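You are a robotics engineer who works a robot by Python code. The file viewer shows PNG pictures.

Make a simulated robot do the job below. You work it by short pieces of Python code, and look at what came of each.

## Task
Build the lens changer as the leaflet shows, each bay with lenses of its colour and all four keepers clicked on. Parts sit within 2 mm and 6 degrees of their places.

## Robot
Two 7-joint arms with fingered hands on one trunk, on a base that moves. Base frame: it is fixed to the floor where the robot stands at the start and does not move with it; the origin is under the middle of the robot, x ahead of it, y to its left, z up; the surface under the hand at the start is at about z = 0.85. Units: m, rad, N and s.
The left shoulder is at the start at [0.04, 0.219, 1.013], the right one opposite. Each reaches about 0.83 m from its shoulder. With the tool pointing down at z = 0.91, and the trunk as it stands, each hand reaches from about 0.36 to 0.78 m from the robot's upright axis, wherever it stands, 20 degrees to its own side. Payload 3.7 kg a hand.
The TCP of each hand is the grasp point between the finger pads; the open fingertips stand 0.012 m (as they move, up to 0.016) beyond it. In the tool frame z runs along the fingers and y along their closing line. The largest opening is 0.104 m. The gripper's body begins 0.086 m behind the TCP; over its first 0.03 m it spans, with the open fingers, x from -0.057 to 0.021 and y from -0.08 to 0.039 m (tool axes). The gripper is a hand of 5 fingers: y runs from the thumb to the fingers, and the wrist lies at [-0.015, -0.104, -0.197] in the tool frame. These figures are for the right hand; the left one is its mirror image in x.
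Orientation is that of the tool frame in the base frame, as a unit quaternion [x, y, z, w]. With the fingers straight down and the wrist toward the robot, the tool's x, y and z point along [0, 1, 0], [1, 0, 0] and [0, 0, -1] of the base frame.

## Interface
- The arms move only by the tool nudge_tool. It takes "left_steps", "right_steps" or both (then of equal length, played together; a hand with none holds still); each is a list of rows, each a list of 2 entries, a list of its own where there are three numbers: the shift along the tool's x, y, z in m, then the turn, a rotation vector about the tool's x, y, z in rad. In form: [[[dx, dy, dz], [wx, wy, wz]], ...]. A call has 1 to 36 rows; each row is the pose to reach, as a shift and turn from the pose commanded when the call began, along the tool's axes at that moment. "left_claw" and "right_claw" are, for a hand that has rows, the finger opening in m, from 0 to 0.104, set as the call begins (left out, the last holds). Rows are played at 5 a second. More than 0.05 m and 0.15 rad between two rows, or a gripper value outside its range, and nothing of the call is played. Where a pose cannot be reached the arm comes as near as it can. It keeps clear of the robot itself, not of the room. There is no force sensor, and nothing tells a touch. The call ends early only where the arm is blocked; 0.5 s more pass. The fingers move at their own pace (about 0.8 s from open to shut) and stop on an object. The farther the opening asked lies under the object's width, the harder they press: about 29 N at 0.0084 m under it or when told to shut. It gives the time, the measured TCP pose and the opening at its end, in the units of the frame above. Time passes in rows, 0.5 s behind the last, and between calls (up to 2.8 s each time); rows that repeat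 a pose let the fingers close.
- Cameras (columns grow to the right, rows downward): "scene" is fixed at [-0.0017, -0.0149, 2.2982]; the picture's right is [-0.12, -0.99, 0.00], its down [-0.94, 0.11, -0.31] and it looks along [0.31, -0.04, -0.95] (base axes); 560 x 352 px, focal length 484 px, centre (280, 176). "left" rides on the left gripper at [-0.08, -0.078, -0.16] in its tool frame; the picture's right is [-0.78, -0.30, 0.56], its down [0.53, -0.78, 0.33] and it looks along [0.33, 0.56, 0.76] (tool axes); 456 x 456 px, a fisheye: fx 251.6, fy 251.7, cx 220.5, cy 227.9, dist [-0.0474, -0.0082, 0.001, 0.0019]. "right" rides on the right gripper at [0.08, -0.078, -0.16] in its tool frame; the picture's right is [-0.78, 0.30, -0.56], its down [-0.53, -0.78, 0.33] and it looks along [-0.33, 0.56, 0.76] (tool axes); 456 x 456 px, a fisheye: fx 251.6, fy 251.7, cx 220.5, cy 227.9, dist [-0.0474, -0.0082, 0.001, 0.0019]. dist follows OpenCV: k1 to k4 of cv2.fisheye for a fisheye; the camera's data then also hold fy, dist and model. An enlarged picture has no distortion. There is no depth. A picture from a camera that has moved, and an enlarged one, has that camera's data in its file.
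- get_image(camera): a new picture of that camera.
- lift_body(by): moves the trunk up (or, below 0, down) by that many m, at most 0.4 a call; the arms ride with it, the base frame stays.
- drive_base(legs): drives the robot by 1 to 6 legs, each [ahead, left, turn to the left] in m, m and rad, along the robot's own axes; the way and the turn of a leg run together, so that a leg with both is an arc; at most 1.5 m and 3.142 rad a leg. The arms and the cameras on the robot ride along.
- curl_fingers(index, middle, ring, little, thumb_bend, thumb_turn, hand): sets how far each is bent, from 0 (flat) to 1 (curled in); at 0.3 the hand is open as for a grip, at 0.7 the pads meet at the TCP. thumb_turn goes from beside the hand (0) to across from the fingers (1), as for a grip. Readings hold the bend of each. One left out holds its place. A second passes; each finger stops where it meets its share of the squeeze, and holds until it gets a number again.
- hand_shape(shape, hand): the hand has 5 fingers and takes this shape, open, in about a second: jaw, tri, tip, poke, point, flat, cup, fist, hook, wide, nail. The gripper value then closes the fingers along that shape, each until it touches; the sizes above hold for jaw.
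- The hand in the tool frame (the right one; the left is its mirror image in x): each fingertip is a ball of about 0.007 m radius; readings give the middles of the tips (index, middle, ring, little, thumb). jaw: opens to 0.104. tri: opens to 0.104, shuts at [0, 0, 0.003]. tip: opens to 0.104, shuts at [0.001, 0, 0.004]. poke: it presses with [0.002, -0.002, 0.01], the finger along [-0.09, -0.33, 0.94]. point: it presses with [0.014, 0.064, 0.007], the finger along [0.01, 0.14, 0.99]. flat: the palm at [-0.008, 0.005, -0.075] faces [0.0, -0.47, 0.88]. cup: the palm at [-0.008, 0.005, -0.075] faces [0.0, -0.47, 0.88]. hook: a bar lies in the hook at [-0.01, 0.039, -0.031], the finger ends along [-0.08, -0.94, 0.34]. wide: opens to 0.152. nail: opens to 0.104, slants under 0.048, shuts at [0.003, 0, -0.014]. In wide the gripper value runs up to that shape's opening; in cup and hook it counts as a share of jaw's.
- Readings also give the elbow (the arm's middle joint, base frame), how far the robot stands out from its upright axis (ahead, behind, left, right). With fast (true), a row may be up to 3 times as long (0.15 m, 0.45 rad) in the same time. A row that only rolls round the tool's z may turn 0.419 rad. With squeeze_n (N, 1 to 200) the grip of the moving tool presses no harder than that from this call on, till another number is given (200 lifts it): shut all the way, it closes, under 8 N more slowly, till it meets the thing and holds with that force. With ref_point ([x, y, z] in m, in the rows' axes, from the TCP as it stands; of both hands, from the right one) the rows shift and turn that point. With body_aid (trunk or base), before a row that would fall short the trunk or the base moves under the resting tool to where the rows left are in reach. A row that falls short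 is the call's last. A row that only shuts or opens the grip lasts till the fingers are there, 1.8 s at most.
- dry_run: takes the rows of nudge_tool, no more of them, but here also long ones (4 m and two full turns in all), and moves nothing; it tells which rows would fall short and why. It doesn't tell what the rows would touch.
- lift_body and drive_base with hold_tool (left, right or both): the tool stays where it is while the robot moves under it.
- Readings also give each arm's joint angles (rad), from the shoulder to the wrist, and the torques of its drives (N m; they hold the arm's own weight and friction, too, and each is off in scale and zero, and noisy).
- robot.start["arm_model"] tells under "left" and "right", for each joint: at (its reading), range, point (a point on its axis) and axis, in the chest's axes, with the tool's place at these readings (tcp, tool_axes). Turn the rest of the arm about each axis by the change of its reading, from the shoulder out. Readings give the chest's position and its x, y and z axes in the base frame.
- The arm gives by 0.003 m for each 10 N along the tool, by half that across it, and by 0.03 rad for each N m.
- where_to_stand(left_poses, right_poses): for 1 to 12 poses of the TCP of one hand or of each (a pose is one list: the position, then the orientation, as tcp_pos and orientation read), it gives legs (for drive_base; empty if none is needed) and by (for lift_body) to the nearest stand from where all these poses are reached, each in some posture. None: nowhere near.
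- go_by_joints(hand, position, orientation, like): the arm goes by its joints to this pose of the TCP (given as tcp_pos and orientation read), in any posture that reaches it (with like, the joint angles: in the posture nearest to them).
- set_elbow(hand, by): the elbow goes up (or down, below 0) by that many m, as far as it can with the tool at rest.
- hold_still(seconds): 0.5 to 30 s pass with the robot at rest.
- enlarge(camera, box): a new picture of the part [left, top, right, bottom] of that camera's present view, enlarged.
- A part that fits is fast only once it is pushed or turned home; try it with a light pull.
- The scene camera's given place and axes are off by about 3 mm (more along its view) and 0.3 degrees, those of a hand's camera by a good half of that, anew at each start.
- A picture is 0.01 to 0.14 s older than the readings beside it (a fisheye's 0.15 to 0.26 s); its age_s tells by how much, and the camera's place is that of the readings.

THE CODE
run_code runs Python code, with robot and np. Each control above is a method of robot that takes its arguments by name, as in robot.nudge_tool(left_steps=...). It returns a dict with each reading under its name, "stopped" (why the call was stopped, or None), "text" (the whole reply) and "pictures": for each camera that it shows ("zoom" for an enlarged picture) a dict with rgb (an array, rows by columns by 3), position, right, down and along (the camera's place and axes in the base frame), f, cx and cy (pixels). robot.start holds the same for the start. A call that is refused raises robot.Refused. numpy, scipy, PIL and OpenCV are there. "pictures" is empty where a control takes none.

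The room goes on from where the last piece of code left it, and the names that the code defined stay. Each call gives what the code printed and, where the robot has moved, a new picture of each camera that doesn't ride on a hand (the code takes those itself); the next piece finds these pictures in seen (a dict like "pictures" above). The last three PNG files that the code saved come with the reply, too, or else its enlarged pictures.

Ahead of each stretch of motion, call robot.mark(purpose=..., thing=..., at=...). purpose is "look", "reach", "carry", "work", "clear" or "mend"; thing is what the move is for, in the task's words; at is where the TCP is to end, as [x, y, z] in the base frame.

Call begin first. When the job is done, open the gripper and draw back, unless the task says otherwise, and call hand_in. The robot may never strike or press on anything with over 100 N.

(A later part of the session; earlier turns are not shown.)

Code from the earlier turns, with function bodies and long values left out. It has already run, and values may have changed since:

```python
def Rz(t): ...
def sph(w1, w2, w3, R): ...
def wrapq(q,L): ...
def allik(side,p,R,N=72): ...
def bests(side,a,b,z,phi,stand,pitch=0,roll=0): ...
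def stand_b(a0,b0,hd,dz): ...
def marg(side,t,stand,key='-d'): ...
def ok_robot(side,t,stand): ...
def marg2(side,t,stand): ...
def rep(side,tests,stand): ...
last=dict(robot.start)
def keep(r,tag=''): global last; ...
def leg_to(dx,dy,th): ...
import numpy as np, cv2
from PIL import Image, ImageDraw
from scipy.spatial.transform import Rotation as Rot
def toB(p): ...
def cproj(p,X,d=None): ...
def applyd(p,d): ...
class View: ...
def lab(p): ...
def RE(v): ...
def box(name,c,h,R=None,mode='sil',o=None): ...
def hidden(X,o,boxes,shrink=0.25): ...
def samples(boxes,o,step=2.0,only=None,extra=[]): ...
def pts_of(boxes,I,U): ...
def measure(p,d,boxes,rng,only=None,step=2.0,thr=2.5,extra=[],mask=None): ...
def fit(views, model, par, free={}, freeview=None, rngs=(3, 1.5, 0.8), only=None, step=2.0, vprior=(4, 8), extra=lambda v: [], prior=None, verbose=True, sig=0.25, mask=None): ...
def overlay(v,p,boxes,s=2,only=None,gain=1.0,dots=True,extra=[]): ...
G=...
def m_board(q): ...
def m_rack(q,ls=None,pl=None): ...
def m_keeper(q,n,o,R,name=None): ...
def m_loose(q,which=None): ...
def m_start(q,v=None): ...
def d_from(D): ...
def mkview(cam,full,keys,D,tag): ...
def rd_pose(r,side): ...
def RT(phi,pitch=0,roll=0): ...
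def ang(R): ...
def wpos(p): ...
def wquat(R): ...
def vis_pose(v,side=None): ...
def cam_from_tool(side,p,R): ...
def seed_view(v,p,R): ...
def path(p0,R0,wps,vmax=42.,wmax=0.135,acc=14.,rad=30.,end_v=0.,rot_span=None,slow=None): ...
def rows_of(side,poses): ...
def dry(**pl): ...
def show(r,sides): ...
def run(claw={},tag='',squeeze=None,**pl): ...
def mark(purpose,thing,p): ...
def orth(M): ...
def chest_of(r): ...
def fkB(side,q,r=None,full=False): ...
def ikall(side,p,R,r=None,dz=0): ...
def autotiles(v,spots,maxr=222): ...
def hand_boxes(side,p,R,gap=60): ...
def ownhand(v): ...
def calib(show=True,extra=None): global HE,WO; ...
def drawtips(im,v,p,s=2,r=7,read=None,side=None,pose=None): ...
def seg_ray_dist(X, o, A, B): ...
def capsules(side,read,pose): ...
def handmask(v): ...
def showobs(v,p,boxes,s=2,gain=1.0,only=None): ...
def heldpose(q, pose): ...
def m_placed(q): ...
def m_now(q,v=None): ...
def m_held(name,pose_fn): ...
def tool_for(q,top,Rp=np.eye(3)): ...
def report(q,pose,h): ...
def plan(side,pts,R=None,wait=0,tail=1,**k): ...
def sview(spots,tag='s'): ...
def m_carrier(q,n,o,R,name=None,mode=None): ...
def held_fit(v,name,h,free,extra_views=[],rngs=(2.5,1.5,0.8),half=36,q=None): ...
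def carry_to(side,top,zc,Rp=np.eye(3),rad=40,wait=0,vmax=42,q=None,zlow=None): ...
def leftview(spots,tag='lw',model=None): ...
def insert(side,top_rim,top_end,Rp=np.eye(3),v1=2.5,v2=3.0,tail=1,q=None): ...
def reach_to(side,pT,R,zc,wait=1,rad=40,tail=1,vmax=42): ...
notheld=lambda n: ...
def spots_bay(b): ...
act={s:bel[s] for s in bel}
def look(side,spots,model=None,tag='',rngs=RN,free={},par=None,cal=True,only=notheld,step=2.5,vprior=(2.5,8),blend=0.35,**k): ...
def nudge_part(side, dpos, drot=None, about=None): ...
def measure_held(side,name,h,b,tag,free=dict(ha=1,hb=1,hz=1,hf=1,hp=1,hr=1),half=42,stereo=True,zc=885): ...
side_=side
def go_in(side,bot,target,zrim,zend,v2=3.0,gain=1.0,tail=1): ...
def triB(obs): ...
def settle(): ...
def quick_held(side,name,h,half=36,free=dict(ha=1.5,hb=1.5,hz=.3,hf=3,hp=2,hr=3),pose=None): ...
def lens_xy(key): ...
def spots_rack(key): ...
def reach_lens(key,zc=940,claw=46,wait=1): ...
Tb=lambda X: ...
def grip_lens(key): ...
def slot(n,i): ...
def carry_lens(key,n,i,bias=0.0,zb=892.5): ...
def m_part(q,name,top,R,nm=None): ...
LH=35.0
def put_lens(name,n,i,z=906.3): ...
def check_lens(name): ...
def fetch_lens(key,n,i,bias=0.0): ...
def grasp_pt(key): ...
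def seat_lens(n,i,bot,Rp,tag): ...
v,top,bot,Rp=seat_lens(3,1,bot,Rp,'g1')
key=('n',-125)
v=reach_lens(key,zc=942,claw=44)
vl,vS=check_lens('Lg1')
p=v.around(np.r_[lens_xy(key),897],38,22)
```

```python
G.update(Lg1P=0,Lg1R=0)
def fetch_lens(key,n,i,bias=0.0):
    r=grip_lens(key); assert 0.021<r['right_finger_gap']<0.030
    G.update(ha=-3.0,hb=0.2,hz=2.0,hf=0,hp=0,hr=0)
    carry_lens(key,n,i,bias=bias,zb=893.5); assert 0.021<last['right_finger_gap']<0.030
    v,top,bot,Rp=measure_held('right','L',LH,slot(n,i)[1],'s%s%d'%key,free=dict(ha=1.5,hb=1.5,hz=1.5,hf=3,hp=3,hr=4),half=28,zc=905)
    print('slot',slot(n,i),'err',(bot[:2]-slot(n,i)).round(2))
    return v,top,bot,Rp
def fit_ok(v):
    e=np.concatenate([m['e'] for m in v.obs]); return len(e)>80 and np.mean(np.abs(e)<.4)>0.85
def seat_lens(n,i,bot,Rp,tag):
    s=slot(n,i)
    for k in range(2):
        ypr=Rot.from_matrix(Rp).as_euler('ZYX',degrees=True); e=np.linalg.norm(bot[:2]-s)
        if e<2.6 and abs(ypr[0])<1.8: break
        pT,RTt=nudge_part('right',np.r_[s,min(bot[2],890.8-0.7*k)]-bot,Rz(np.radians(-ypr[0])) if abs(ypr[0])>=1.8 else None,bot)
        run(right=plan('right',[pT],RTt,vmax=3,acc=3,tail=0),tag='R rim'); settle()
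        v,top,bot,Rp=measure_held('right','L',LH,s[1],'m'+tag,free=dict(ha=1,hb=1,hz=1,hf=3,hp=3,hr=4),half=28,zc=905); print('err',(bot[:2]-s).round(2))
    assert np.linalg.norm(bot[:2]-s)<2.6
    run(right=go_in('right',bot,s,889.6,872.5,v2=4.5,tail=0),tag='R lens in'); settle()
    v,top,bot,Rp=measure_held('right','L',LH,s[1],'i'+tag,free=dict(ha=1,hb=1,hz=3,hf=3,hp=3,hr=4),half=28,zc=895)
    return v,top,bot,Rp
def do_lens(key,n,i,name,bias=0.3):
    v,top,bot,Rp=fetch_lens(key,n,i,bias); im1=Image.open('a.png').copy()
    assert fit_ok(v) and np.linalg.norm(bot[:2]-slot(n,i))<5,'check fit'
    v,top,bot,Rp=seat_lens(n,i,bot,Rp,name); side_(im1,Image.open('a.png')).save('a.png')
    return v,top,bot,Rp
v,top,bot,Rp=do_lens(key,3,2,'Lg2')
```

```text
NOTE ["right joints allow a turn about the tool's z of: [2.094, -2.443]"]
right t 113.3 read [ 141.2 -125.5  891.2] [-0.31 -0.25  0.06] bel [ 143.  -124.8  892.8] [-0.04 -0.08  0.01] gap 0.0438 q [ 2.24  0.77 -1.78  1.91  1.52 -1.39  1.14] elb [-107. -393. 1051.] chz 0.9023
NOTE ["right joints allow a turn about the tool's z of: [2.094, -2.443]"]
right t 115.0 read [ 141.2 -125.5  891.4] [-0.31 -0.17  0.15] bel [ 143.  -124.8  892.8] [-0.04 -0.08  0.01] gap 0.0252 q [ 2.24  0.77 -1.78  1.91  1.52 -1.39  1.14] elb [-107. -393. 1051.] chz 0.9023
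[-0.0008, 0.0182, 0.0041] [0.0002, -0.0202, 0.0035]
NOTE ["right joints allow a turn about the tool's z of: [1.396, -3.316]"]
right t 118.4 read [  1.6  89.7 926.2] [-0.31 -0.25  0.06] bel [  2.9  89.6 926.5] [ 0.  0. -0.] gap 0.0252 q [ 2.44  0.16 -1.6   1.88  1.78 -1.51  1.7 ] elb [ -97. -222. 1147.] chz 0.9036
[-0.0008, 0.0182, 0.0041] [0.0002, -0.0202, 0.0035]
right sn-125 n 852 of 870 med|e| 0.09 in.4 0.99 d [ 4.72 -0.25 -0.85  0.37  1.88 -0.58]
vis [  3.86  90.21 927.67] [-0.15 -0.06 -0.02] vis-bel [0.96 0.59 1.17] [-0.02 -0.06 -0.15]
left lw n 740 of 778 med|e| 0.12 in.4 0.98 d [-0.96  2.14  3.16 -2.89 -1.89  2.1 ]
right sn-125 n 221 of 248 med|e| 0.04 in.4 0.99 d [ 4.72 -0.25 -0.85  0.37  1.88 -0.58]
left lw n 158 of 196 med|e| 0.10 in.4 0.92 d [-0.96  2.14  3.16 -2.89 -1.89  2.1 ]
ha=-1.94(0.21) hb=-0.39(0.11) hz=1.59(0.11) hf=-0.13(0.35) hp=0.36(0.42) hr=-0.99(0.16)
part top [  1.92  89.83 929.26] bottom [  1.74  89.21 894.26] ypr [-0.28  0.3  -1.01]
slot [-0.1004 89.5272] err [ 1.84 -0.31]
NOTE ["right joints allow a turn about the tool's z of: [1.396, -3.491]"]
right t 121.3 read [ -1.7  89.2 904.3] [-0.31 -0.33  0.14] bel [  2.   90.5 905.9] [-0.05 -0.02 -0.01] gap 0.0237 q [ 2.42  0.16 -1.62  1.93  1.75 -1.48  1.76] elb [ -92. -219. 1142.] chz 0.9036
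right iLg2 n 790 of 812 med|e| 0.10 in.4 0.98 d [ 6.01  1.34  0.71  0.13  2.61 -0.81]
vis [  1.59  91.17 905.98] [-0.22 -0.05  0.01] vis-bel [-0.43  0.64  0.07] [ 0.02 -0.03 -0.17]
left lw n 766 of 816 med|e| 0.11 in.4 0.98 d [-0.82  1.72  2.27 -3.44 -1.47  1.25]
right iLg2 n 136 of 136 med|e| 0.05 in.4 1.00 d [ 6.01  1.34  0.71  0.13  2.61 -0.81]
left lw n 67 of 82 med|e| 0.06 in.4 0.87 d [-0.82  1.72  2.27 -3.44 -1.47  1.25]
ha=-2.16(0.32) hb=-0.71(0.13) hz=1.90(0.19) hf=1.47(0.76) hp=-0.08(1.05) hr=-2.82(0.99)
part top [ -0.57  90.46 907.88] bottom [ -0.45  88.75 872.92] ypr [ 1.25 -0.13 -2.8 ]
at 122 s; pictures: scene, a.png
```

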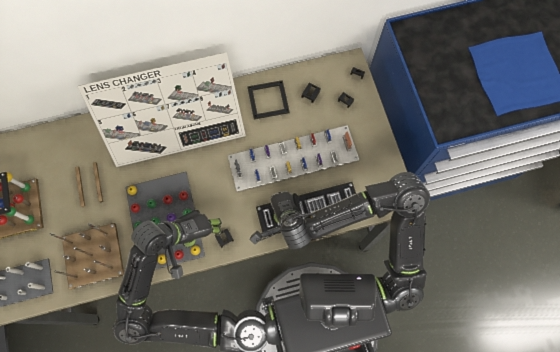

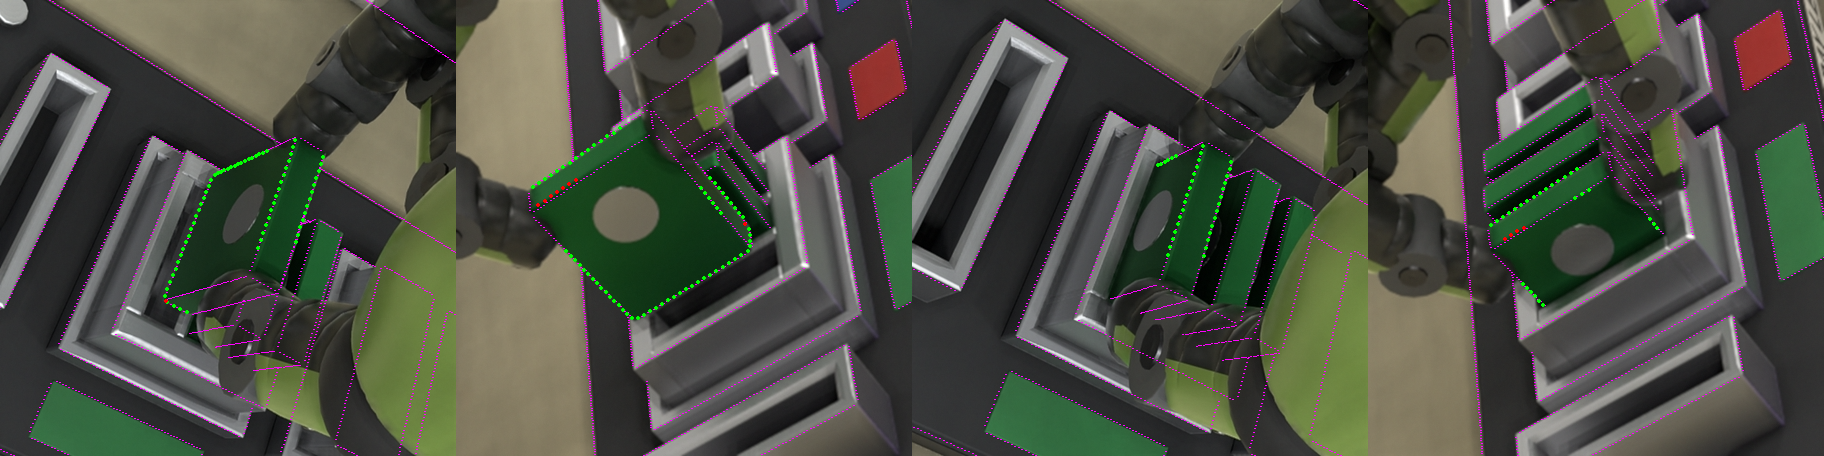

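```python
def quiet_run():
    global run
    src=open('lib2.py').read().replace("'stands out','chest '))","'stands out','chest ','left joints allow','right joints allow'))"); open('lib2.py','w').write(src)
    import re
    exec(src[src.index('def run('):src.index('def mark(')],globals())
quiet_run()
def next_lens(prev,key,n,i,name):
    put_lens(*prev,907.8)
    v=reach_lens(key,zc=942,claw=44)
    check_lens(prev[0]); G[prev[0]+'P']=G[prev[0]+'R']=0
    assert abs(G[prev[0]+'Z']-907.8)<0.8
    assert np.linalg.norm(act['right'][0]-grasp_pt(key)-[0,0,19])<4
    return do_lens(key,n,i,name)
v,top,bot,Rp=next_lens(('Lg2',3,2),('f',-75),1,0,'Lr0')
```

```text
right t 126.4 read [211.4 -73.7 909.5] [-0.15  0.    0.  ] bel [213.  -74.8 911.8] [0. 0. 0.] gap 0.0432 q [ 2.19  0.51 -1.8   1.54  1.56 -1.33  1.04] elb [ -64. -324. 1067.] chz 0.9035
right hf-75 n 1108 of 1135 med|e| 0.11 in.4 0.93 d [ 2.92 -0.73 -0.59 -1.71 -1.78  1.41]
vis [214.42 -74.7  911.03] [-0.01  0.03 -0.18] vis-bel [ 1.46  0.09 -0.79] [-0.18  0.03 -0.01]
left lw n 954 of 988 med|e| 0.13 in.4 0.95 d [-0.98  1.62  3.56 -2.63 -1.85  1.1 ]
left lw n 114 of 122 med|e| 0.07 in.4 0.97 d [-0.98  1.62  3.56 -2.63 -1.85  1.1 ]
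scene s n 29 of 29 med|e| 0.03 in.4 1.00 d [ 1.62 -0.38  6.59  5.55  4.84 -4.  ]
Lg2A=-0.69(0.12) Lg2B=89.50(0.09) Lg2Z=907.95(0.12) Lg2F=0.66(0.47) Lg2P=0.14(0.48) Lg2R=0.11(0.90)
right t 128.0 read [208.7 -75.9 890.9] [-0.15  0.    0.  ] bel [213.  -74.8 892.8] [-0.    0.01 -0.06] gap 0.0432 q [ 2.17  0.52 -1.81  1.59  1.52 -1.31  1.08] elb [ -65. -331. 1060.] chz 0.9035
right t 129.5 read [208.9 -75.8 891. ] [-0.15  0.    0.  ] bel [213.  -74.8 892.8] [-0.    0.01 -0.06] gap 0.0255 q [ 2.17  0.52 -1.81  1.59  1.52 -1.31  1.08] elb [ -65. -331. 1059.] chz 0.9035
[0.0004, 0.0177, 0.0039] [0.0001, -0.0216, 0.003]
right t 132.9 read [ -0.4  29.3 925.1] [-0.15  0.    0.  ] bel [  3.   29.8 926.5] [ 0.  0. -0.] gap 0.0258 q [ 2.47  0.36 -1.63  2.03  1.8  -1.5   1.66] elb [-112. -278. 1141.] chz 0.9029
[0.0004, 0.0177, 0.0039] [0.0001, -0.0216, 0.003]
right sf-75 n 1343 of 1401 med|e| 0.12 in.4 0.92 d [ 5.06 -0.27 -0.27  0.44 -0.02  1.54]
vis [  1.37  30.6  926.73] [-0.01  0.09 -0.07] vis-bel [-1.63  0.8   0.23] [-0.07  0.09 -0.01]
left lw n 943 of 994 med|e| 0.12 in.4 0.97 d [-0.6   2.24  2.98 -4.   -1.82  1.28]
right sf-75 n 195 of 206 med|e| 0.04 in.4 0.95 d [ 5.06 -0.27 -0.27  0.44 -0.02  1.54]
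left lw n 124 of 131 med|e| 0.10 in.4 0.90 d [-0.6   2.24  2.98 -4.   -1.82  1.28]
ha=-3.02(0.16) hb=-0.36(0.09) hz=2.52(0.10) hf=0.43(0.29) hp=-0.43(0.33) hr=-0.43(0.14)
part top [ -1.65  30.25 929.25] bottom [ -1.44  29.95 894.25] ypr [ 0.41 -0.34 -0.49]
slot [ 0.  29.7] err [-1.44  0.25]
right t 135.2 read [  0.4  29.8 903.3] [-0.15  0.    0.  ] bel [  2.8  30.4 905. ] [-0.01  0.03 -0.02] gap 0.0258 q [ 2.44  0.35 -1.65  2.08  1.75 -1.47  1.71] elb [-103. -277. 1133.] chz 0.9029
right iLr0 n 1322 of 1370 med|e| 0.11 in.4 0.95 d [ 4.21  1.3   0.51 -0.23 -0.31  0.27]
vis [  2.58  30.02 904.85] [-0.02  0.07 -0.08] vis-bel [-0.23 -0.33 -0.12] [-0.06  0.04 -0.01]
left lw n 914 of 983 med|e| 0.11 in.4 0.97 d [-0.68  2.12  3.07 -3.34 -2.36  1.31]
right iLr0 n 110 of 110 med|e| 0.05 in.4 1.00 d [ 4.21  1.3   0.51 -0.23 -0.31  0.27]
left lw n 49 of 51 med|e| 0.06 in.4 0.82 d [-0.68  2.12  3.07 -3.34 -2.36  1.31]
ha=-2.93(0.21) hb=-0.34(0.11) hz=2.73(0.16) hf=0.44(0.63) hp=-0.06(0.82) hr=-0.74(0.81)
part top [ -0.34  29.68 907.58] bottom [ -0.35  29.18 872.59] ypr [ 0.42  0.02 -0.82]
at 136 s; pictures: scene, a.png
```

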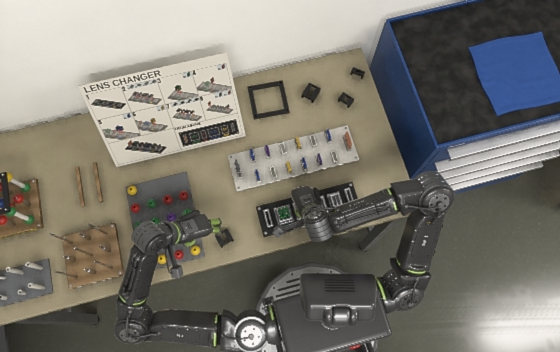

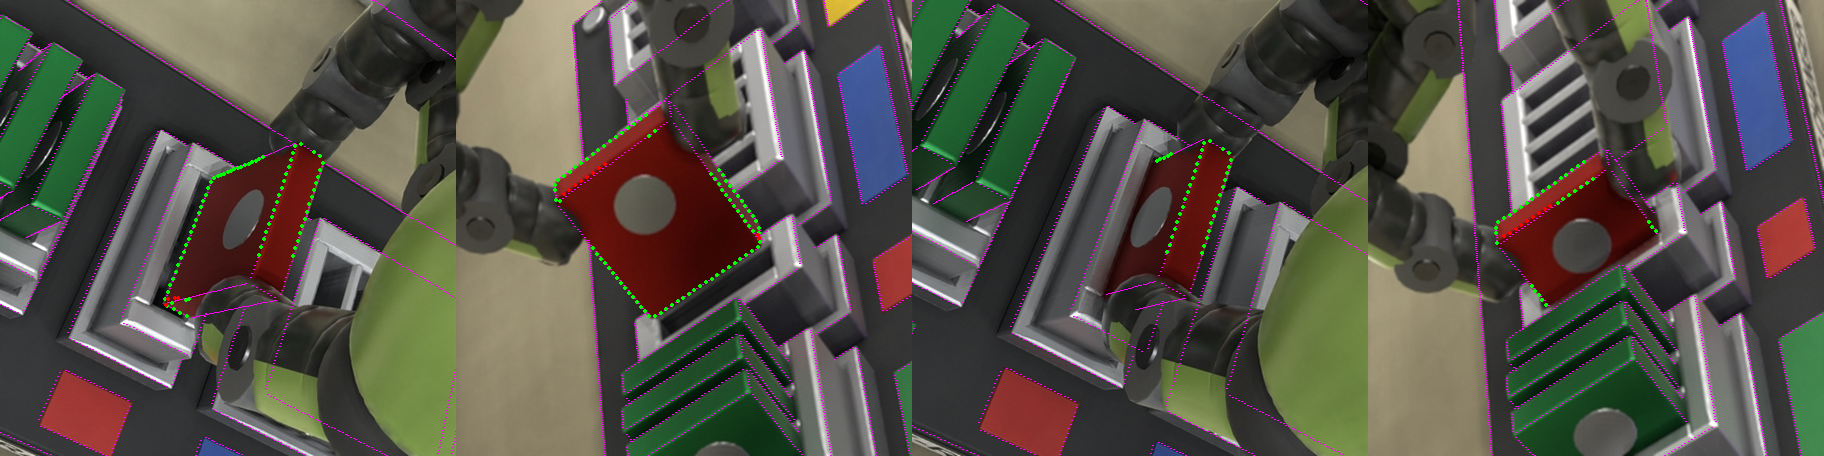

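```python
def measure_held(side,name,h,b,tag,free=dict(ha=1,hb=1,hz=1,hf=1,hp=1,hr=1),half=42,stereo=True,zc=885,carrier=None):
    global LASTV
    v=look(side,spots_bay(b),tag=tag,model=m_held(name,vis_pose))
    ev=[leftview([([0,b,zc],half)],model=m_held(name,lambda v:act[side]))] if stereo else []
    pt,mh=held_fit(v,name,h,free,half=half,extra_views=ev); LASTV=(v,ev,mh)
    side_(showobs(v,pt,mh(G,v),1),*[showobs(e,e.tiles[0],mh(G,e),1) for e in ev]).save('a.png')
    if carrier:
        ob=v.obs; fit([v],mh,G,free={carrier+'A':.3,carrier+'B':.3},freeview=[],only=lambda x:x==carrier,rngs=(1.0,.6),step=1.5,mask=handmask); v.obs=ob
    top,Rp=heldpose(G,act[side]); return v,top,top-Rp@[0,0,h],Rp
def fetch_lens(key,n,i,bias=0.0):
    r=grip_lens(key); assert 0.021<r['right_finger_gap']<0.030
    G.update(ha=-2.8,hb=0.0,hz=2.2,hf=0,hp=0,hr=0)
    carry_lens(key,n,i,bias=bias,zb=893.5); assert 0.021<last['right_finger_gap']<0.030
    v,top,bot,Rp=measure_held('right','L',LH,slot(n,i)[1],'s%s%d'%key,free=dict(ha=1.5,hb=1.5,hz=1.5,hf=3,hp=3,hr=4),half=28,zc=905,carrier='C%d'%n)
    print('slot',slot(n,i),'err',(bot[:2]-slot(n,i)).round(2))
    return v,top,bot,Rp
v,top,bot,Rp=next_lens(('Lr0',1,0),('f',-125),4,0,'Lb0')
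```

```text
right t 139.5 read [ 212.4 -125.8  909.1] [-0.15  0.09 -0.08] bel [ 213.  -124.8  911.8] [0. 0. 0.] gap 0.0446 q [ 2.19  0.64 -1.8   1.58  1.55 -1.33  0.95] elb [ -81. -363. 1057.] chz 0.9035
right hf-125 n 938 of 977 med|e| 0.11 in.4 0.93 d [ 5.02 -0.5  -2.17 -2.45 -1.64  1.37]
vis [ 213.27 -125.96  911.51] [-0.02  0.06 -0.17] vis-bel [ 0.31 -1.18 -0.31] [-0.17  0.06 -0.02]
left lw n 1006 of 1042 med|e| 0.13 in.4 0.96 d [-0.7   1.42  3.65 -2.97 -0.67  1.05]
left lw n 78 of 78 med|e| 0.05 in.4 1.00 d [-0.7   1.42  3.65 -2.97 -0.67  1.05]
scene s n 39 of 42 med|e| 0.08 in.4 0.92 d [ 1.62 -0.38  6.59  5.55  4.84 -4.  ]
Lr0A=-0.32(0.11) Lr0B=29.98(0.09) Lr0Z=907.79(0.13) Lr0F=0.08(0.48) Lr0P=0.16(0.50) Lr0R=-0.23(0.87)
right t 141.1 read [ 210.8 -125.7  891.6] [-0.15  0.    0.  ] bel [ 213.  -124.8  892.8] [-0.01  0.02 -0.06] gap 0.0446 q [ 2.17  0.65 -1.81  1.62  1.52 -1.3   0.99] elb [ -81. -365. 1049.] chz 0.9035
right t 142.8 read [ 210.8 -125.4  891.6] [-0.15  0.    0.  ] bel [ 213.  -124.8  892.8] [-0.01  0.02 -0.06] gap 0.0275 q [ 2.17  0.65 -1.81  1.62  1.52 -1.3   0.99] elb [ -81. -365. 1049.] chz 0.9035
[0.0015, 0.0168, 0.005] [0.0008, -0.0229, 0.0032]
right t 146.7 read [  0.7 -39.8 924.7] [-0.15  0.    0.  ] bel [  3.2 -41.1 926.3] [ 0.  0. -0.] gap 0.0268 q [ 2.48  0.59 -1.64  2.16  1.79 -1.52  1.56] elb [-129. -348. 1117.] chz 0.902
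[0.0015, 0.0168, 0.005] [0.0013, -0.023, 0.0036]
right sf-125 n 1606 of 1669 med|e| 0.12 in.4 0.93 d [ 5.04  0.83 -1.19 -0.57  1.69 -0.36]
vis [  3.01 -39.26 926.03] [-0.01  0.08 -0.07] vis-bel [-0.19  1.84 -0.27] [-0.07  0.08 -0.01]
left lw n 886 of 926 med|e| 0.13 in.4 0.96 d [-1.33  0.83  4.3  -1.46 -1.8   1.96]
right sf-125 n 201 of 201 med|e| 0.06 in.4 0.96 d [ 5.04  0.83 -1.19 -0.57  1.69 -0.36]
left lw n 99 of 118 med|e| 0.06 in.4 0.94 d [-1.33  0.83  4.3  -1.46 -1.8   1.96]
ha=-3.78(0.14) hb=0.27(0.10) hz=2.34(0.10) hf=0.09(0.31) hp=-1.59(0.32) hr=0.23(0.18)
part top [ -0.77 -38.99 928.37] bottom [  0.15 -38.89 893.39] ypr [ 0.08 -1.51  0.15]
right sf-125 n 248 of 295 med|e| 0.11 in.4 0.99 d [ 5.04  0.83 -1.19 -0.57  1.69 -0.36]
C4A=0.42(0.04) C4B=-24.63(0.07)
slot [  0.4214 -41.1322] err [-0.27  2.24]
right t 149.1 read [  0.5 -43.9 904.4] [ 0.01 -0.08 -0.09] bel [  3.3 -41.5 905.1] [-0.    0.03 -0.03] gap 0.0256 q [ 2.46  0.61 -1.68  2.22  1.75 -1.48  1.6 ] elb [-128. -351. 1112.] chz 0.9025
right iLb0 n 1585 of 1643 med|e| 0.12 in.4 0.95 d [ 4.05  1.37 -0.87  0.41 -1.03  0.87]
vis [  3.47 -42.91 905.5 ] [ 0.01  0.03 -0.07] vis-bel [ 0.19 -1.41  0.35] [-0.04  0.01  0.02]
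left lw n 917 of 956 med|e| 0.11 in.4 0.95 d [-1.38  0.77  4.33 -1.23 -2.1   1.86]
right iLb0 n 124 of 124 med|e| 0.05 in.4 0.99 d [ 4.05  1.37 -0.87  0.41 -1.03  0.87]
left lw n 37 of 52 med|e| 0.04 in.4 0.95 d [-1.38  0.77  4.33 -1.23 -2.1   1.86]
ha=-2.93(0.18) hb=-0.07(0.12) hz=2.45(0.17) hf=0.80(0.73) hp=0.13(0.88) hr=1.32(1.07)
part top [  0.55 -42.97 907.95] bottom [  0.43 -42.21 872.96] ypr [0.81 0.17 1.25]
at 150 s; pictures: scene, a.png
```

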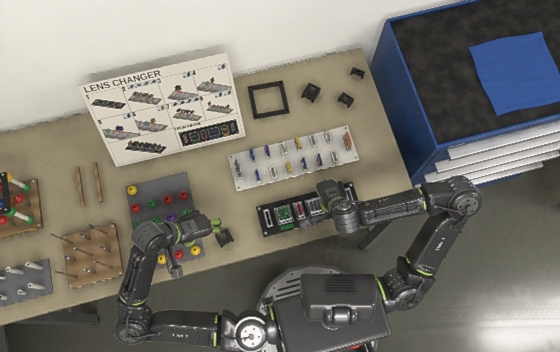

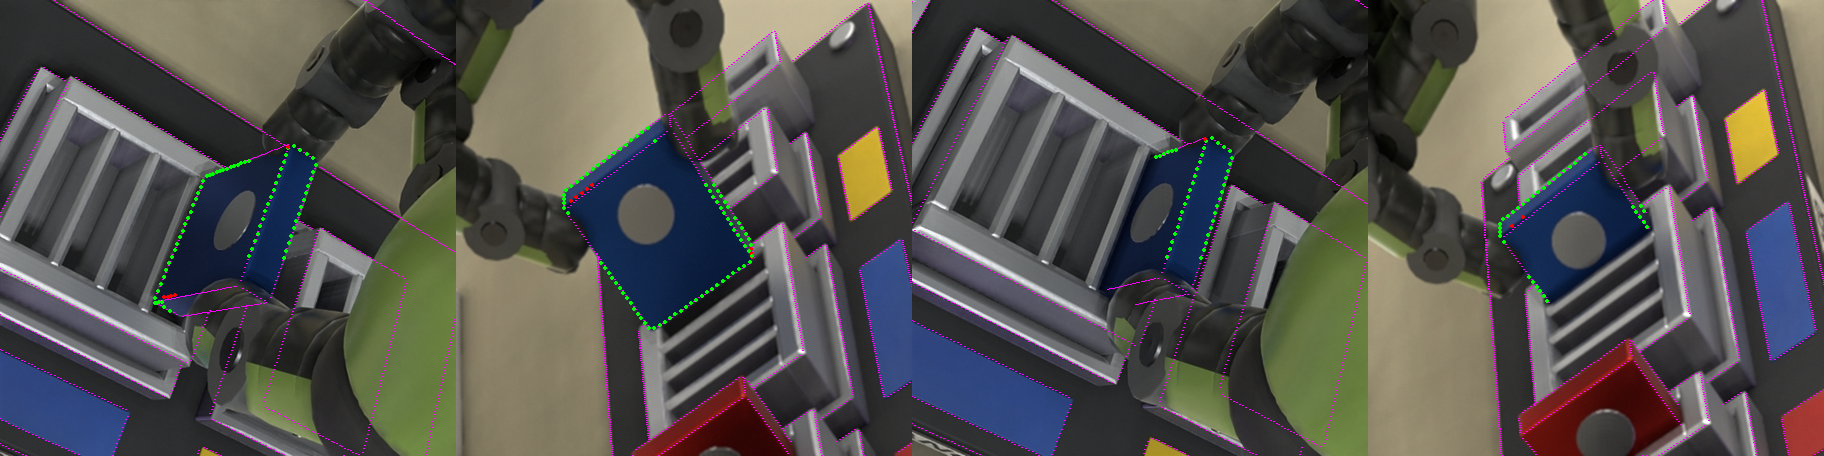

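```python
def seat_lens(n,i,bot,Rp,tag):
    s=slot(n,i)
    for k in range(2):
        ypr=Rot.from_matrix(Rp).as_euler('ZYX',degrees=True); e=np.abs(bot[:2]-s)
        if e[0]<2.0 and e[1]<1.6 and abs(ypr[0])<1.8: break
        dd=np.r_[(s-bot[:2])*0.85,min(0,890.6-0.7*k-bot[2])]
        pT,RTt=nudge_part('right',dd,Rz(np.radians(-ypr[0])) if abs(ypr[0])>=1.8 else None,bot)
        run(right=plan('right',[pT],RTt,vmax=3,acc=3,tail=0),tag='R rim'); settle()
        v,top,bot,Rp=measure_held('right','L',LH,s[1],'m'+tag,free=dict(ha=1,hb=1,hz=1,hf=3,hp=3,hr=4),half=28,zc=905); print('err',(bot[:2]-s).round(2))
    assert np.linalg.norm(bot[:2]-s)<2.4
    run(right=go_in('right',bot,s,889.6,872.6,v2=4.5,tail=0,gain=0.9),tag='R lens in'); settle()
    v,top,bot,Rp=measure_held('right','L',LH,s[1],'i'+tag,free=dict(ha=1,hb=1,hz=3,hf=3,hp=3,hr=4),half=28,zc=895)
    return v,top,bot,Rp
G['C4B']=-24.9
v,top,bot,Rp=next_lens(('Lb0',4,0),('n',-25),4,1,'Lb1')
```

```text
right t 153.1 read [142.  -25.4 910.3] [-0.07 -0.17  0.15] bel [143.  -24.8 911.8] [ 0.  0. -0.] gap 0.0454 q [ 2.27  0.47 -1.77  1.76  1.58 -1.39  1.29] elb [ -76. -315. 1091.] chz 0.9024
right hn-25 n 643 of 669 med|e| 0.08 in.4 0.97 d [ 3.61 -0.29 -1.17 -0.5  -2.91  1.2 ]
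vis [143.61 -25.17 911.32] [-0.01 -0.33  0.12] vis-bel [ 0.66 -0.38 -0.5 ] [ 0.12 -0.33 -0.01]
left lw n 831 of 861 med|e| 0.11 in.4 0.94 d [ 0.32  1.21  3.4  -2.74 -2.69  2.18]
left lw n 59 of 61 med|e| 0.04 in.4 1.00 d [ 0.32  1.21  3.4  -2.74 -2.69  2.18]
scene s n 60 of 61 med|e| 0.08 in.4 0.92 d [ 1.62 -0.38  6.59  5.55  4.84 -4.  ]
Lb0A=0.23(0.13) Lb0B=-41.04(0.09) Lb0Z=907.75(0.12) Lb0F=-0.07(0.46) Lb0P=-0.10(0.51) Lb0R=-0.27(0.79)
right t 154.9 read [138.6 -25.7 891.2] [-0.07 -0.17  0.15] bel [143.  -24.8 892.8] [-0.   -0.11  0.04] gap 0.0454 q [ 2.25  0.48 -1.78  1.8   1.55 -1.37  1.33] elb [ -73. -317. 1082.] chz 0.9024
right t 156.4 read [138.7 -25.7 891.5] [-0.07 -0.17  0.15] bel [143.  -24.8 892.8] [-0.   -0.11  0.04] gap 0.0284 q [ 2.25  0.48 -1.78  1.8   1.55 -1.37  1.33] elb [ -73. -317. 1082.] chz 0.9024
[-0.0004, 0.0203, 0.0042] [0.0012, -0.0207, 0.0029]
right t 159.1 read [  0.8 -29.2 924.6] [-0.07 -0.1   0.24] bel [  3.2 -30.1 926.3] [-0.  0.  0.] gap 0.0264 q [ 2.48  0.56 -1.64  2.15  1.79 -1.51  1.58] elb [-125. -341. 1120.] chz 0.9029
[-0.0004, 0.0203, 0.0042] [-0.0008, -0.0213, 0.0031]
right sn-25 n 1532 of 1622 med|e| 0.11 in.4 0.95 d [ 4.17  0.08  0.69 -0.23 -0.38  1.  ]
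vis [  2.57 -29.18 926.82] [0.   0.04 0.24] vis-bel [-0.65  0.92  0.52] [0.24 0.04 0.  ]
left lw n 843 of 889 med|e| 0.11 in.4 0.96 d [-0.87  1.46  2.97 -1.29 -3.6   1.92]
right sn-25 n 223 of 223 med|e| 0.06 in.4 0.90 d [ 4.17  0.08  0.69 -0.23 -0.38  1.  ]
left lw n 111 of 128 med|e| 0.09 in.4 0.92 d [-0.87  1.46  2.97 -1.29 -3.6   1.92]
ha=-1.45(0.15) hb=-0.65(0.10) hz=2.00(0.10) hf=0.48(0.30) hp=1.13(0.33) hr=-1.09(0.17)
part top [  1.12 -29.84 928.82] bottom [  0.41 -30.36 893.83] ypr [ 0.48  1.17 -0.84]
right sn-25 n 231 of 257 med|e| 0.09 in.4 0.99 d [ 4.17  0.08  0.69 -0.23 -0.38  1.  ]
C4A=0.60(0.04) C4B=-25.06(0.06)
slot [  0.5954 -30.5592] err [-0.19  0.2 ]
right t 161.5 read [  1.7 -29.1 904.7] [-0.15 -0.01  0.16] bel [  2.7 -29.4 905.6] [0.   0.01 0.08] gap 0.0257 q [ 2.44  0.56 -1.66  2.2   1.75 -1.48  1.62] elb [-119. -339. 1117.] chz 0.9029
right iLb1 n 1517 of 1602 med|e| 0.10 in.4 0.96 d [ 4.2   0.31 -0.55 -0.67 -0.27  1.25]
vis [  3.28 -29.31 906.51] [0.02 0.12 0.22] vis-bel [0.54 0.05 0.92] [0.14 0.1  0.02]
left lw n 875 of 919 med|e| 0.11 in.4 0.96 d [-0.82  1.58  2.88 -1.38 -3.59  1.97]
right iLb1 n 111 of 111 med|e| 0.06 in.4 1.00 d [ 4.2   0.31 -0.55 -0.67 -0.27  1.25]
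left lw n 40 of 47 med|e| 0.06 in.4 0.82 d [-0.82  1.58  2.88 -1.38 -3.59  1.97]
ha=-1.71(0.33) hb=-0.77(0.13) hz=1.75(0.18) hf=0.90(0.79) hp=1.42(1.04) hr=-2.44(1.00)
part top [  1.58 -30.08 908.26] bottom [  0.66 -31.45 873.3 ] ypr [ 0.92  1.53 -2.22]
at 162 s; pictures: scene, a.png
```

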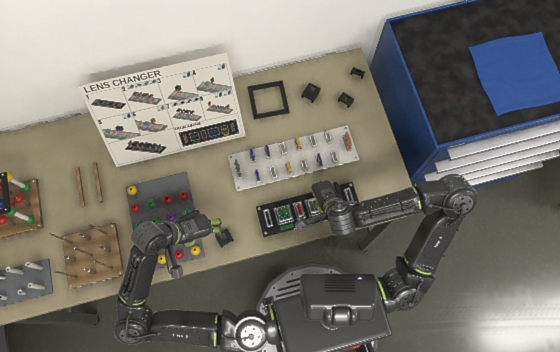

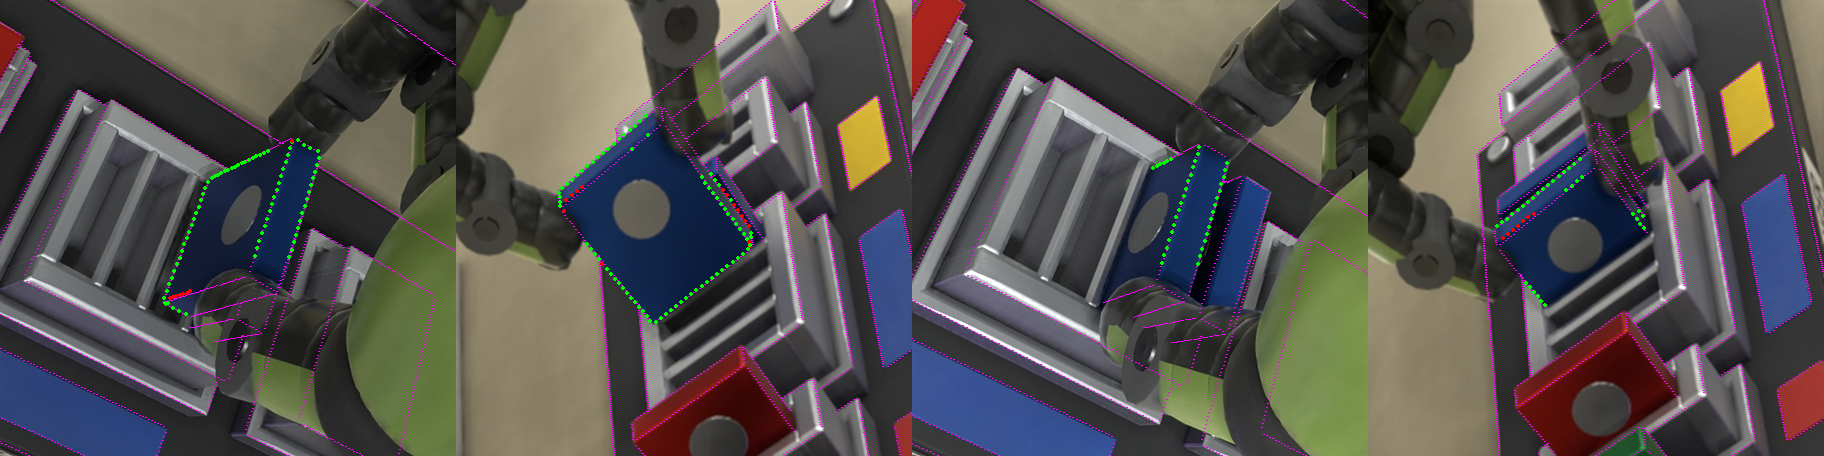

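```python
def check_lens(name,scene=True):
    vl=leftview([([0,G[name+'B'],897],24)],model=lambda q,v:[b if b[0]!=name else b[:4]+('occ',) for b in m_now(q)])
    vs=[vl]+([sview([([0,G[name+'B'],897],22)])] if scene else [])
    fit(vs,m_now,G,free={name+k:s for k,s in zip('ABZF',(.7,.5 if scene else .15,2,1))},freeview=[],only=lambda x:x==name,rngs=(2,1,.7),step=1.2,mask=handmask)
    return vs
def next_lens(prev,key,n,i,name,scene=True):
    put_lens(*prev,907.8)
    v=reach_lens(key,zc=942,claw=44)
    check_lens(prev[0],scene); G[prev[0]+'P']=G[prev[0]+'R']=0
    assert abs(G[prev[0]+'Z']-907.8)<0.8
    assert np.linalg.norm(act['right'][0]-grasp_pt(key)-[0,0,19])<4
    return do_lens(key,n,i,name)
v,top,bot,Rp=next_lens(('Lb1',4,1),('n',125),4,2,'Lb2')
```

```text
right t 166.4 read [140.3 124.3 910.9] [-0.31 -0.01  0.16] bel [143.  125.2 911.8] [-0.  0.  0.] gap 0.0443 q [ 2.26  0.02 -1.75  1.4   1.64 -1.4   1.38] elb [ -55. -172. 1101.] chz 0.9035
right hn125 n 764 of 805 med|e| 0.11 in.4 0.96 d [ 4.09  0.62 -0.    0.57  0.52  0.41]
vis [143.   124.87 912.09] [-0.01  0.01  0.3 ] vis-bel [ 0.04 -0.34  0.27] [ 0.3   0.01 -0.01]
left lw n 802 of 831 med|e| 0.12 in.4 0.93 d [-1.41  2.86  4.02 -1.03 -2.53  2.29]
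left lw n 58 of 61 med|e| 0.05 in.4 0.97 d [-1.41  2.86  4.02 -1.03 -2.53  2.29]
scene s n 57 of 61 med|e| 0.07 in.4 0.96 d [ 1.62 -0.38  6.59  5.55  4.84 -4.  ]
Lb1A=0.74(0.10) Lb1B=-30.15(0.09) Lb1Z=907.64(0.13) Lb1F=-0.06(0.42)
right t 168.0 read [141.  124.8 891.9] [-0.31 -0.01  0.16] bel [143.  125.2 892.8] [-0.   0.   0.1] gap 0.0443 q [ 2.23  0.02 -1.77  1.44  1.61 -1.37  1.42] elb [ -48. -176. 1095.] chz 0.9035
right t 169.7 read [140.8 124.8 891.7] [-0.15 -0.01  0.16] bel [143.  125.2 892.8] [-0.   0.   0.1] gap 0.0256 q [ 2.23  0.02 -1.77  1.44  1.61 -1.37  1.42] elb [ -48. -176. 1095.] chz 0.9035
[0.0011, 0.0187, 0.0043] [0.0, -0.0216, 0.0031]
right t 172.8 read [  2.5 -19.1 924. ] [-0.15 -0.08 -0.09] bel [  3.4 -19.3 926.3] [-0.  0.  0.] gap 0.0236 q [ 2.47  0.52 -1.64  2.13  1.79 -1.5   1.6 ] elb [-123. -328. 1124.] chz 0.9023
[0.0009, 0.0178, 0.0036] [0.0009, -0.0217, 0.004]
right sn125 n 1563 of 1630 med|e| 0.10 in.4 0.96 d [ 3.78  0.32 -0.78  0.94  2.76 -0.02]
vis [  2.82 -18.78 925.97] [ 0.02  0.   -0.16] vis-bel [-0.57  0.48 -0.33] [-0.16  0.    0.02]
left lw n 855 of 896 med|e| 0.12 in.4 0.96 d [-2.24  1.61  3.3  -1.12 -2.34  1.34]
right sn125 n 193 of 193 med|e| 0.07 in.4 0.94 d [ 3.78  0.32 -0.78  0.94  2.76 -0.02]
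left lw n 96 of 106 med|e| 0.07 in.4 0.90 d [-2.24  1.61  3.3  -1.12 -2.34  1.34]
ha=-2.53(0.20) hb=-0.19(0.12) hz=1.50(0.11) hf=-0.44(0.33) hp=-0.59(0.43) hr=-0.17(0.19)
part top [  0.29 -18.97 927.47] bottom [  0.65 -19.17 892.47] ypr [-0.42 -0.59 -0.33]
right sn125 n 188 of 193 med|e| 0.07 in.4 0.99 d [ 3.78  0.32 -0.78  0.94  2.76 -0.02]
C4A=0.73(0.05) C4B=-25.12(0.06)
slot [  0.7336 -19.625 ] err [-0.08  0.45]
right t 175.8 read [  1.4 -20.7 903.7] [-0.15 -0.08 -0.09] bel [  2.9 -19.2 906.1] [ 0.01  0.   -0.06] gap 0.0236 q [ 2.44  0.52 -1.66  2.18  1.75 -1.48  1.64] elb [-117. -331. 1121.] chz 0.9023
right iLb2 n 1548 of 1625 med|e| 0.09 in.4 0.96 d [ 3.93  0.24 -0.47  1.52  0.46  1.01]
vis [  3.28 -20.43 906.13] [-0.    0.02 -0.15] vis-bel [ 0.38 -1.24  0.04] [-0.09  0.01 -0.01]
left lw n 905 of 949 med|e| 0.11 in.4 0.96 d [-2.21  1.69  3.27 -1.28 -2.38  1.3 ]
right iLb2 n 98 of 98 med|e| 0.04 in.4 1.00 d [ 3.93  0.24 -0.47  1.52  0.46  1.01]
left lw n 34 of 42 med|e| 0.05 in.4 0.85 d [-2.21  1.69  3.27 -1.28 -2.38  1.3 ]
ha=-2.42(0.35) hb=-0.75(0.14) hz=1.33(0.20) hf=0.68(0.91) hp=-0.58(1.16) hr=1.66(1.25)
part top [  0.86 -21.18 907.46] bottom [  1.19 -20.25 872.48] ypr [ 0.68 -0.56  1.51]
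at 176 s; pictures: scene, a.png
```

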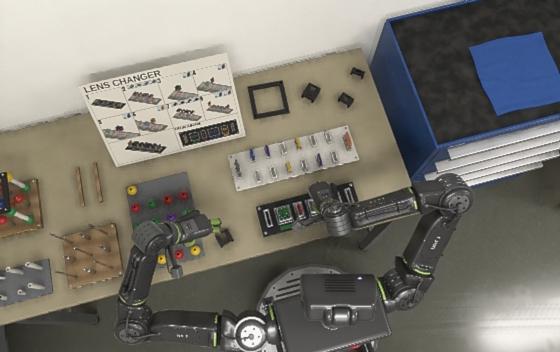

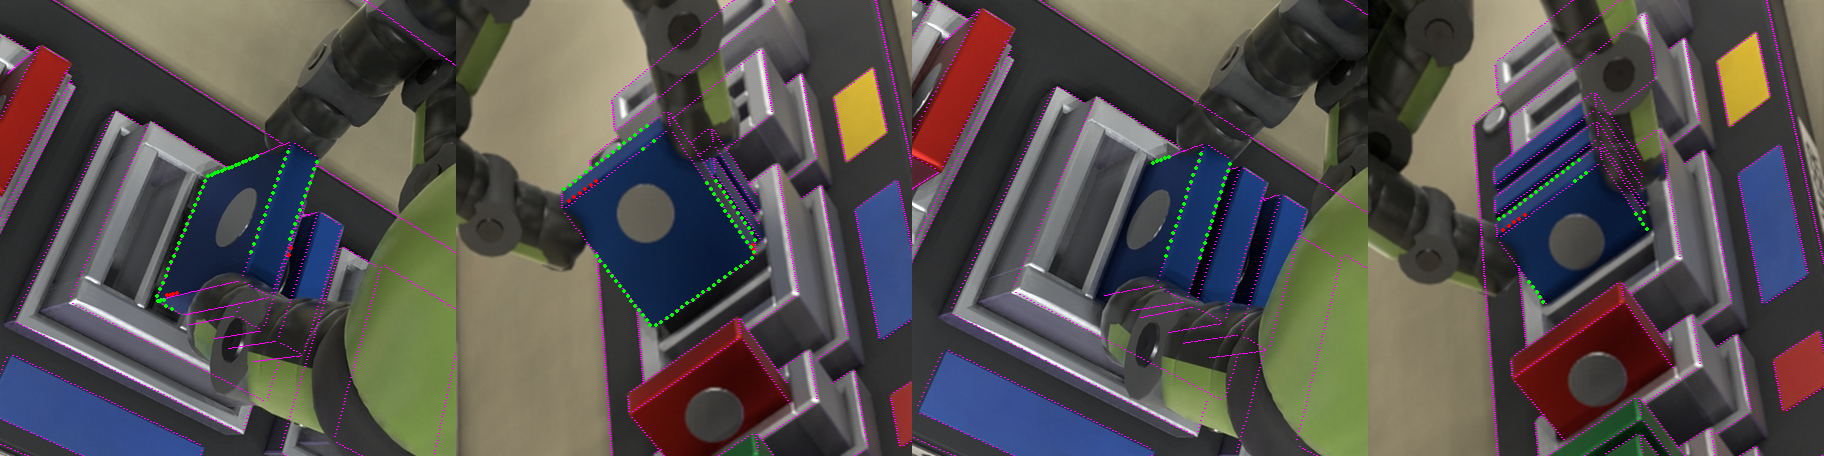

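```python
v,top,bot,Rp=next_lens(('Lb2',4,2),('f',125),4,3,'Lb3')
```

```text
right t 180.8 read [211.9 125.1 909.3] [-0.31 -0.08 -0.09] bel [213.  125.2 911.8] [ 0.  0. -0.] gap 0.0432 q [ 2.08 -0.06 -1.64  1.08  1.48 -1.45  1.15] elb [ -27. -150. 1053.] chz 0.902
right hf125 n 627 of 642 med|e| 0.07 in.4 0.94 d [ 4.13  0.13 -0.66 -1.43 -2.14  1.13]
vis [214.31 125.55 911.51] [ 0.04 -0.1  -0.23] vis-bel [ 1.35  0.34 -0.31] [-0.23 -0.1   0.04]
left lw n 973 of 1011 med|e| 0.13 in.4 0.94 d [-1.11  2.37  4.59 -2.46 -2.7   3.04]
left lw n 61 of 61 med|e| 0.06 in.4 1.00 d [-1.11  2.37  4.59 -2.46 -2.7   3.04]
scene s n 44 of 48 med|e| 0.07 in.4 0.98 d [ 1.62 -0.38  6.59  5.55  4.84 -4.  ]
Lb2A=0.69(0.10) Lb2B=-19.12(0.09) Lb2Z=907.63(0.13) Lb2F=-0.03(0.45)
right t 182.4 read [210.4 125.5 890.4] [-0.31 -0.08 -0.09] bel [213.  125.2 892.8] [ 0.02 -0.04 -0.08] gap 0.0432 q [ 2.05 -0.04 -1.65  1.14  1.45 -1.44  1.2 ] elb [ -18. -157. 1046.] chz 0.902
right t 183.9 read [210.4 125.6 890.4] [-0.15 -0.08 -0.09] bel [213.  125.2 892.8] [ 0.02 -0.04 -0.08] gap 0.027 q [ 2.05 -0.04 -1.65  1.14  1.45 -1.44  1.2 ] elb [ -20. -155. 1047.] chz 0.902
[0.0008, 0.0191, 0.0045] [-0.0004, -0.0218, 0.0036]
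right t 187.8 read [ -0.   -9.5 924.6] [-0.07 -0.17  0.15] bel [  3.5  -8.3 926.3] [ 0.  0. -0.] gap 0.0269 q [ 2.29  0.48 -1.44  2.11  1.71 -1.68  1.64] elb [ -84. -319. 1096.] chz 0.9021
[0.0002, 0.0193, 0.0042] [0.0013, -0.0214, 0.0032]
right sf125 n 1521 of 1598 med|e| 0.10 in.4 0.94 d [ 5.87  0.23 -0.44 -0.76  2.02 -0.42]
vis [  2.25  -8.58 926.18] [0.02 0.11 0.11] vis-bel [-1.29 -0.26 -0.12] [0.11 0.11 0.02]
left lw n 883 of 927 med|e| 0.12 in.4 0.96 d [-0.43  2.38  3.19 -2.72 -1.99  1.13]
right sf125 n 209 of 209 med|e| 0.06 in.4 0.91 d [ 5.87  0.23 -0.44 -0.76  2.02 -0.42]
left lw n 109 of 122 med|e| 0.09 in.4 0.89 d [-0.43  2.38  3.19 -2.72 -1.99  1.13]
ha=-2.14(0.14) hb=0.49(0.10) hz=2.57(0.10) hf=-0.53(0.30) hp=0.15(0.31) hr=-0.14(0.17)
part top [  0.12  -8.1  928.75] bottom [ -0.04  -8.11 893.75] ypr [-0.5   0.26 -0.03]
right sf125 n 150 of 155 med|e| 0.05 in.4 0.99 d [ 5.87  0.23 -0.44 -0.76  2.02 -0.42]
C4A=0.72(0.06) C4B=-25.16(0.06)
slot [ 0.7189 -8.6585] err [-0.76  0.55]
right t 190.2 read [ -0.  -10.1 903.5] [-0.07 -0.16 -0.01] bel [  2.9  -9.1 905. ] [0.01 0.04 0.04] gap 0.027 q [ 2.27  0.49 -1.48  2.17  1.67 -1.64  1.69] elb [ -79. -319. 1094.] chz 0.9041
right iLb3 n 1536 of 1586 med|e| 0.10 in.4 0.93 d [ 5.01  0.87 -1.11 -1.48  0.37  1.32]
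vis [  3.07  -9.11 905.04] [0.03 0.11 0.1 ] vis-bel [ 0.14 -0.04  0.01] [0.06 0.07 0.03]
left lw n 931 of 971 med|e| 0.11 in.4 0.94 d [-0.53  2.43  3.28 -2.61 -2.11  1.19]
right iLb3 n 121 of 121 med|e| 0.06 in.4 0.99 d [ 5.01  0.87 -1.11 -1.48  0.37  1.32]
left lw n 48 of 49 med|e| 0.07 in.4 0.77 d [-0.53  2.43  3.28 -2.61 -2.11  1.19]
ha=-2.21(0.19) hb=0.44(0.13) hz=2.48(0.17) hf=-0.30(0.73) hp=-0.19(0.90) hr=-1.02(0.93)
part top [  0.86  -8.68 907.52] bottom [  0.91  -9.25 872.53] ypr [-0.26 -0.08 -0.93]
at 191 s; pictures: scene, a.png
```

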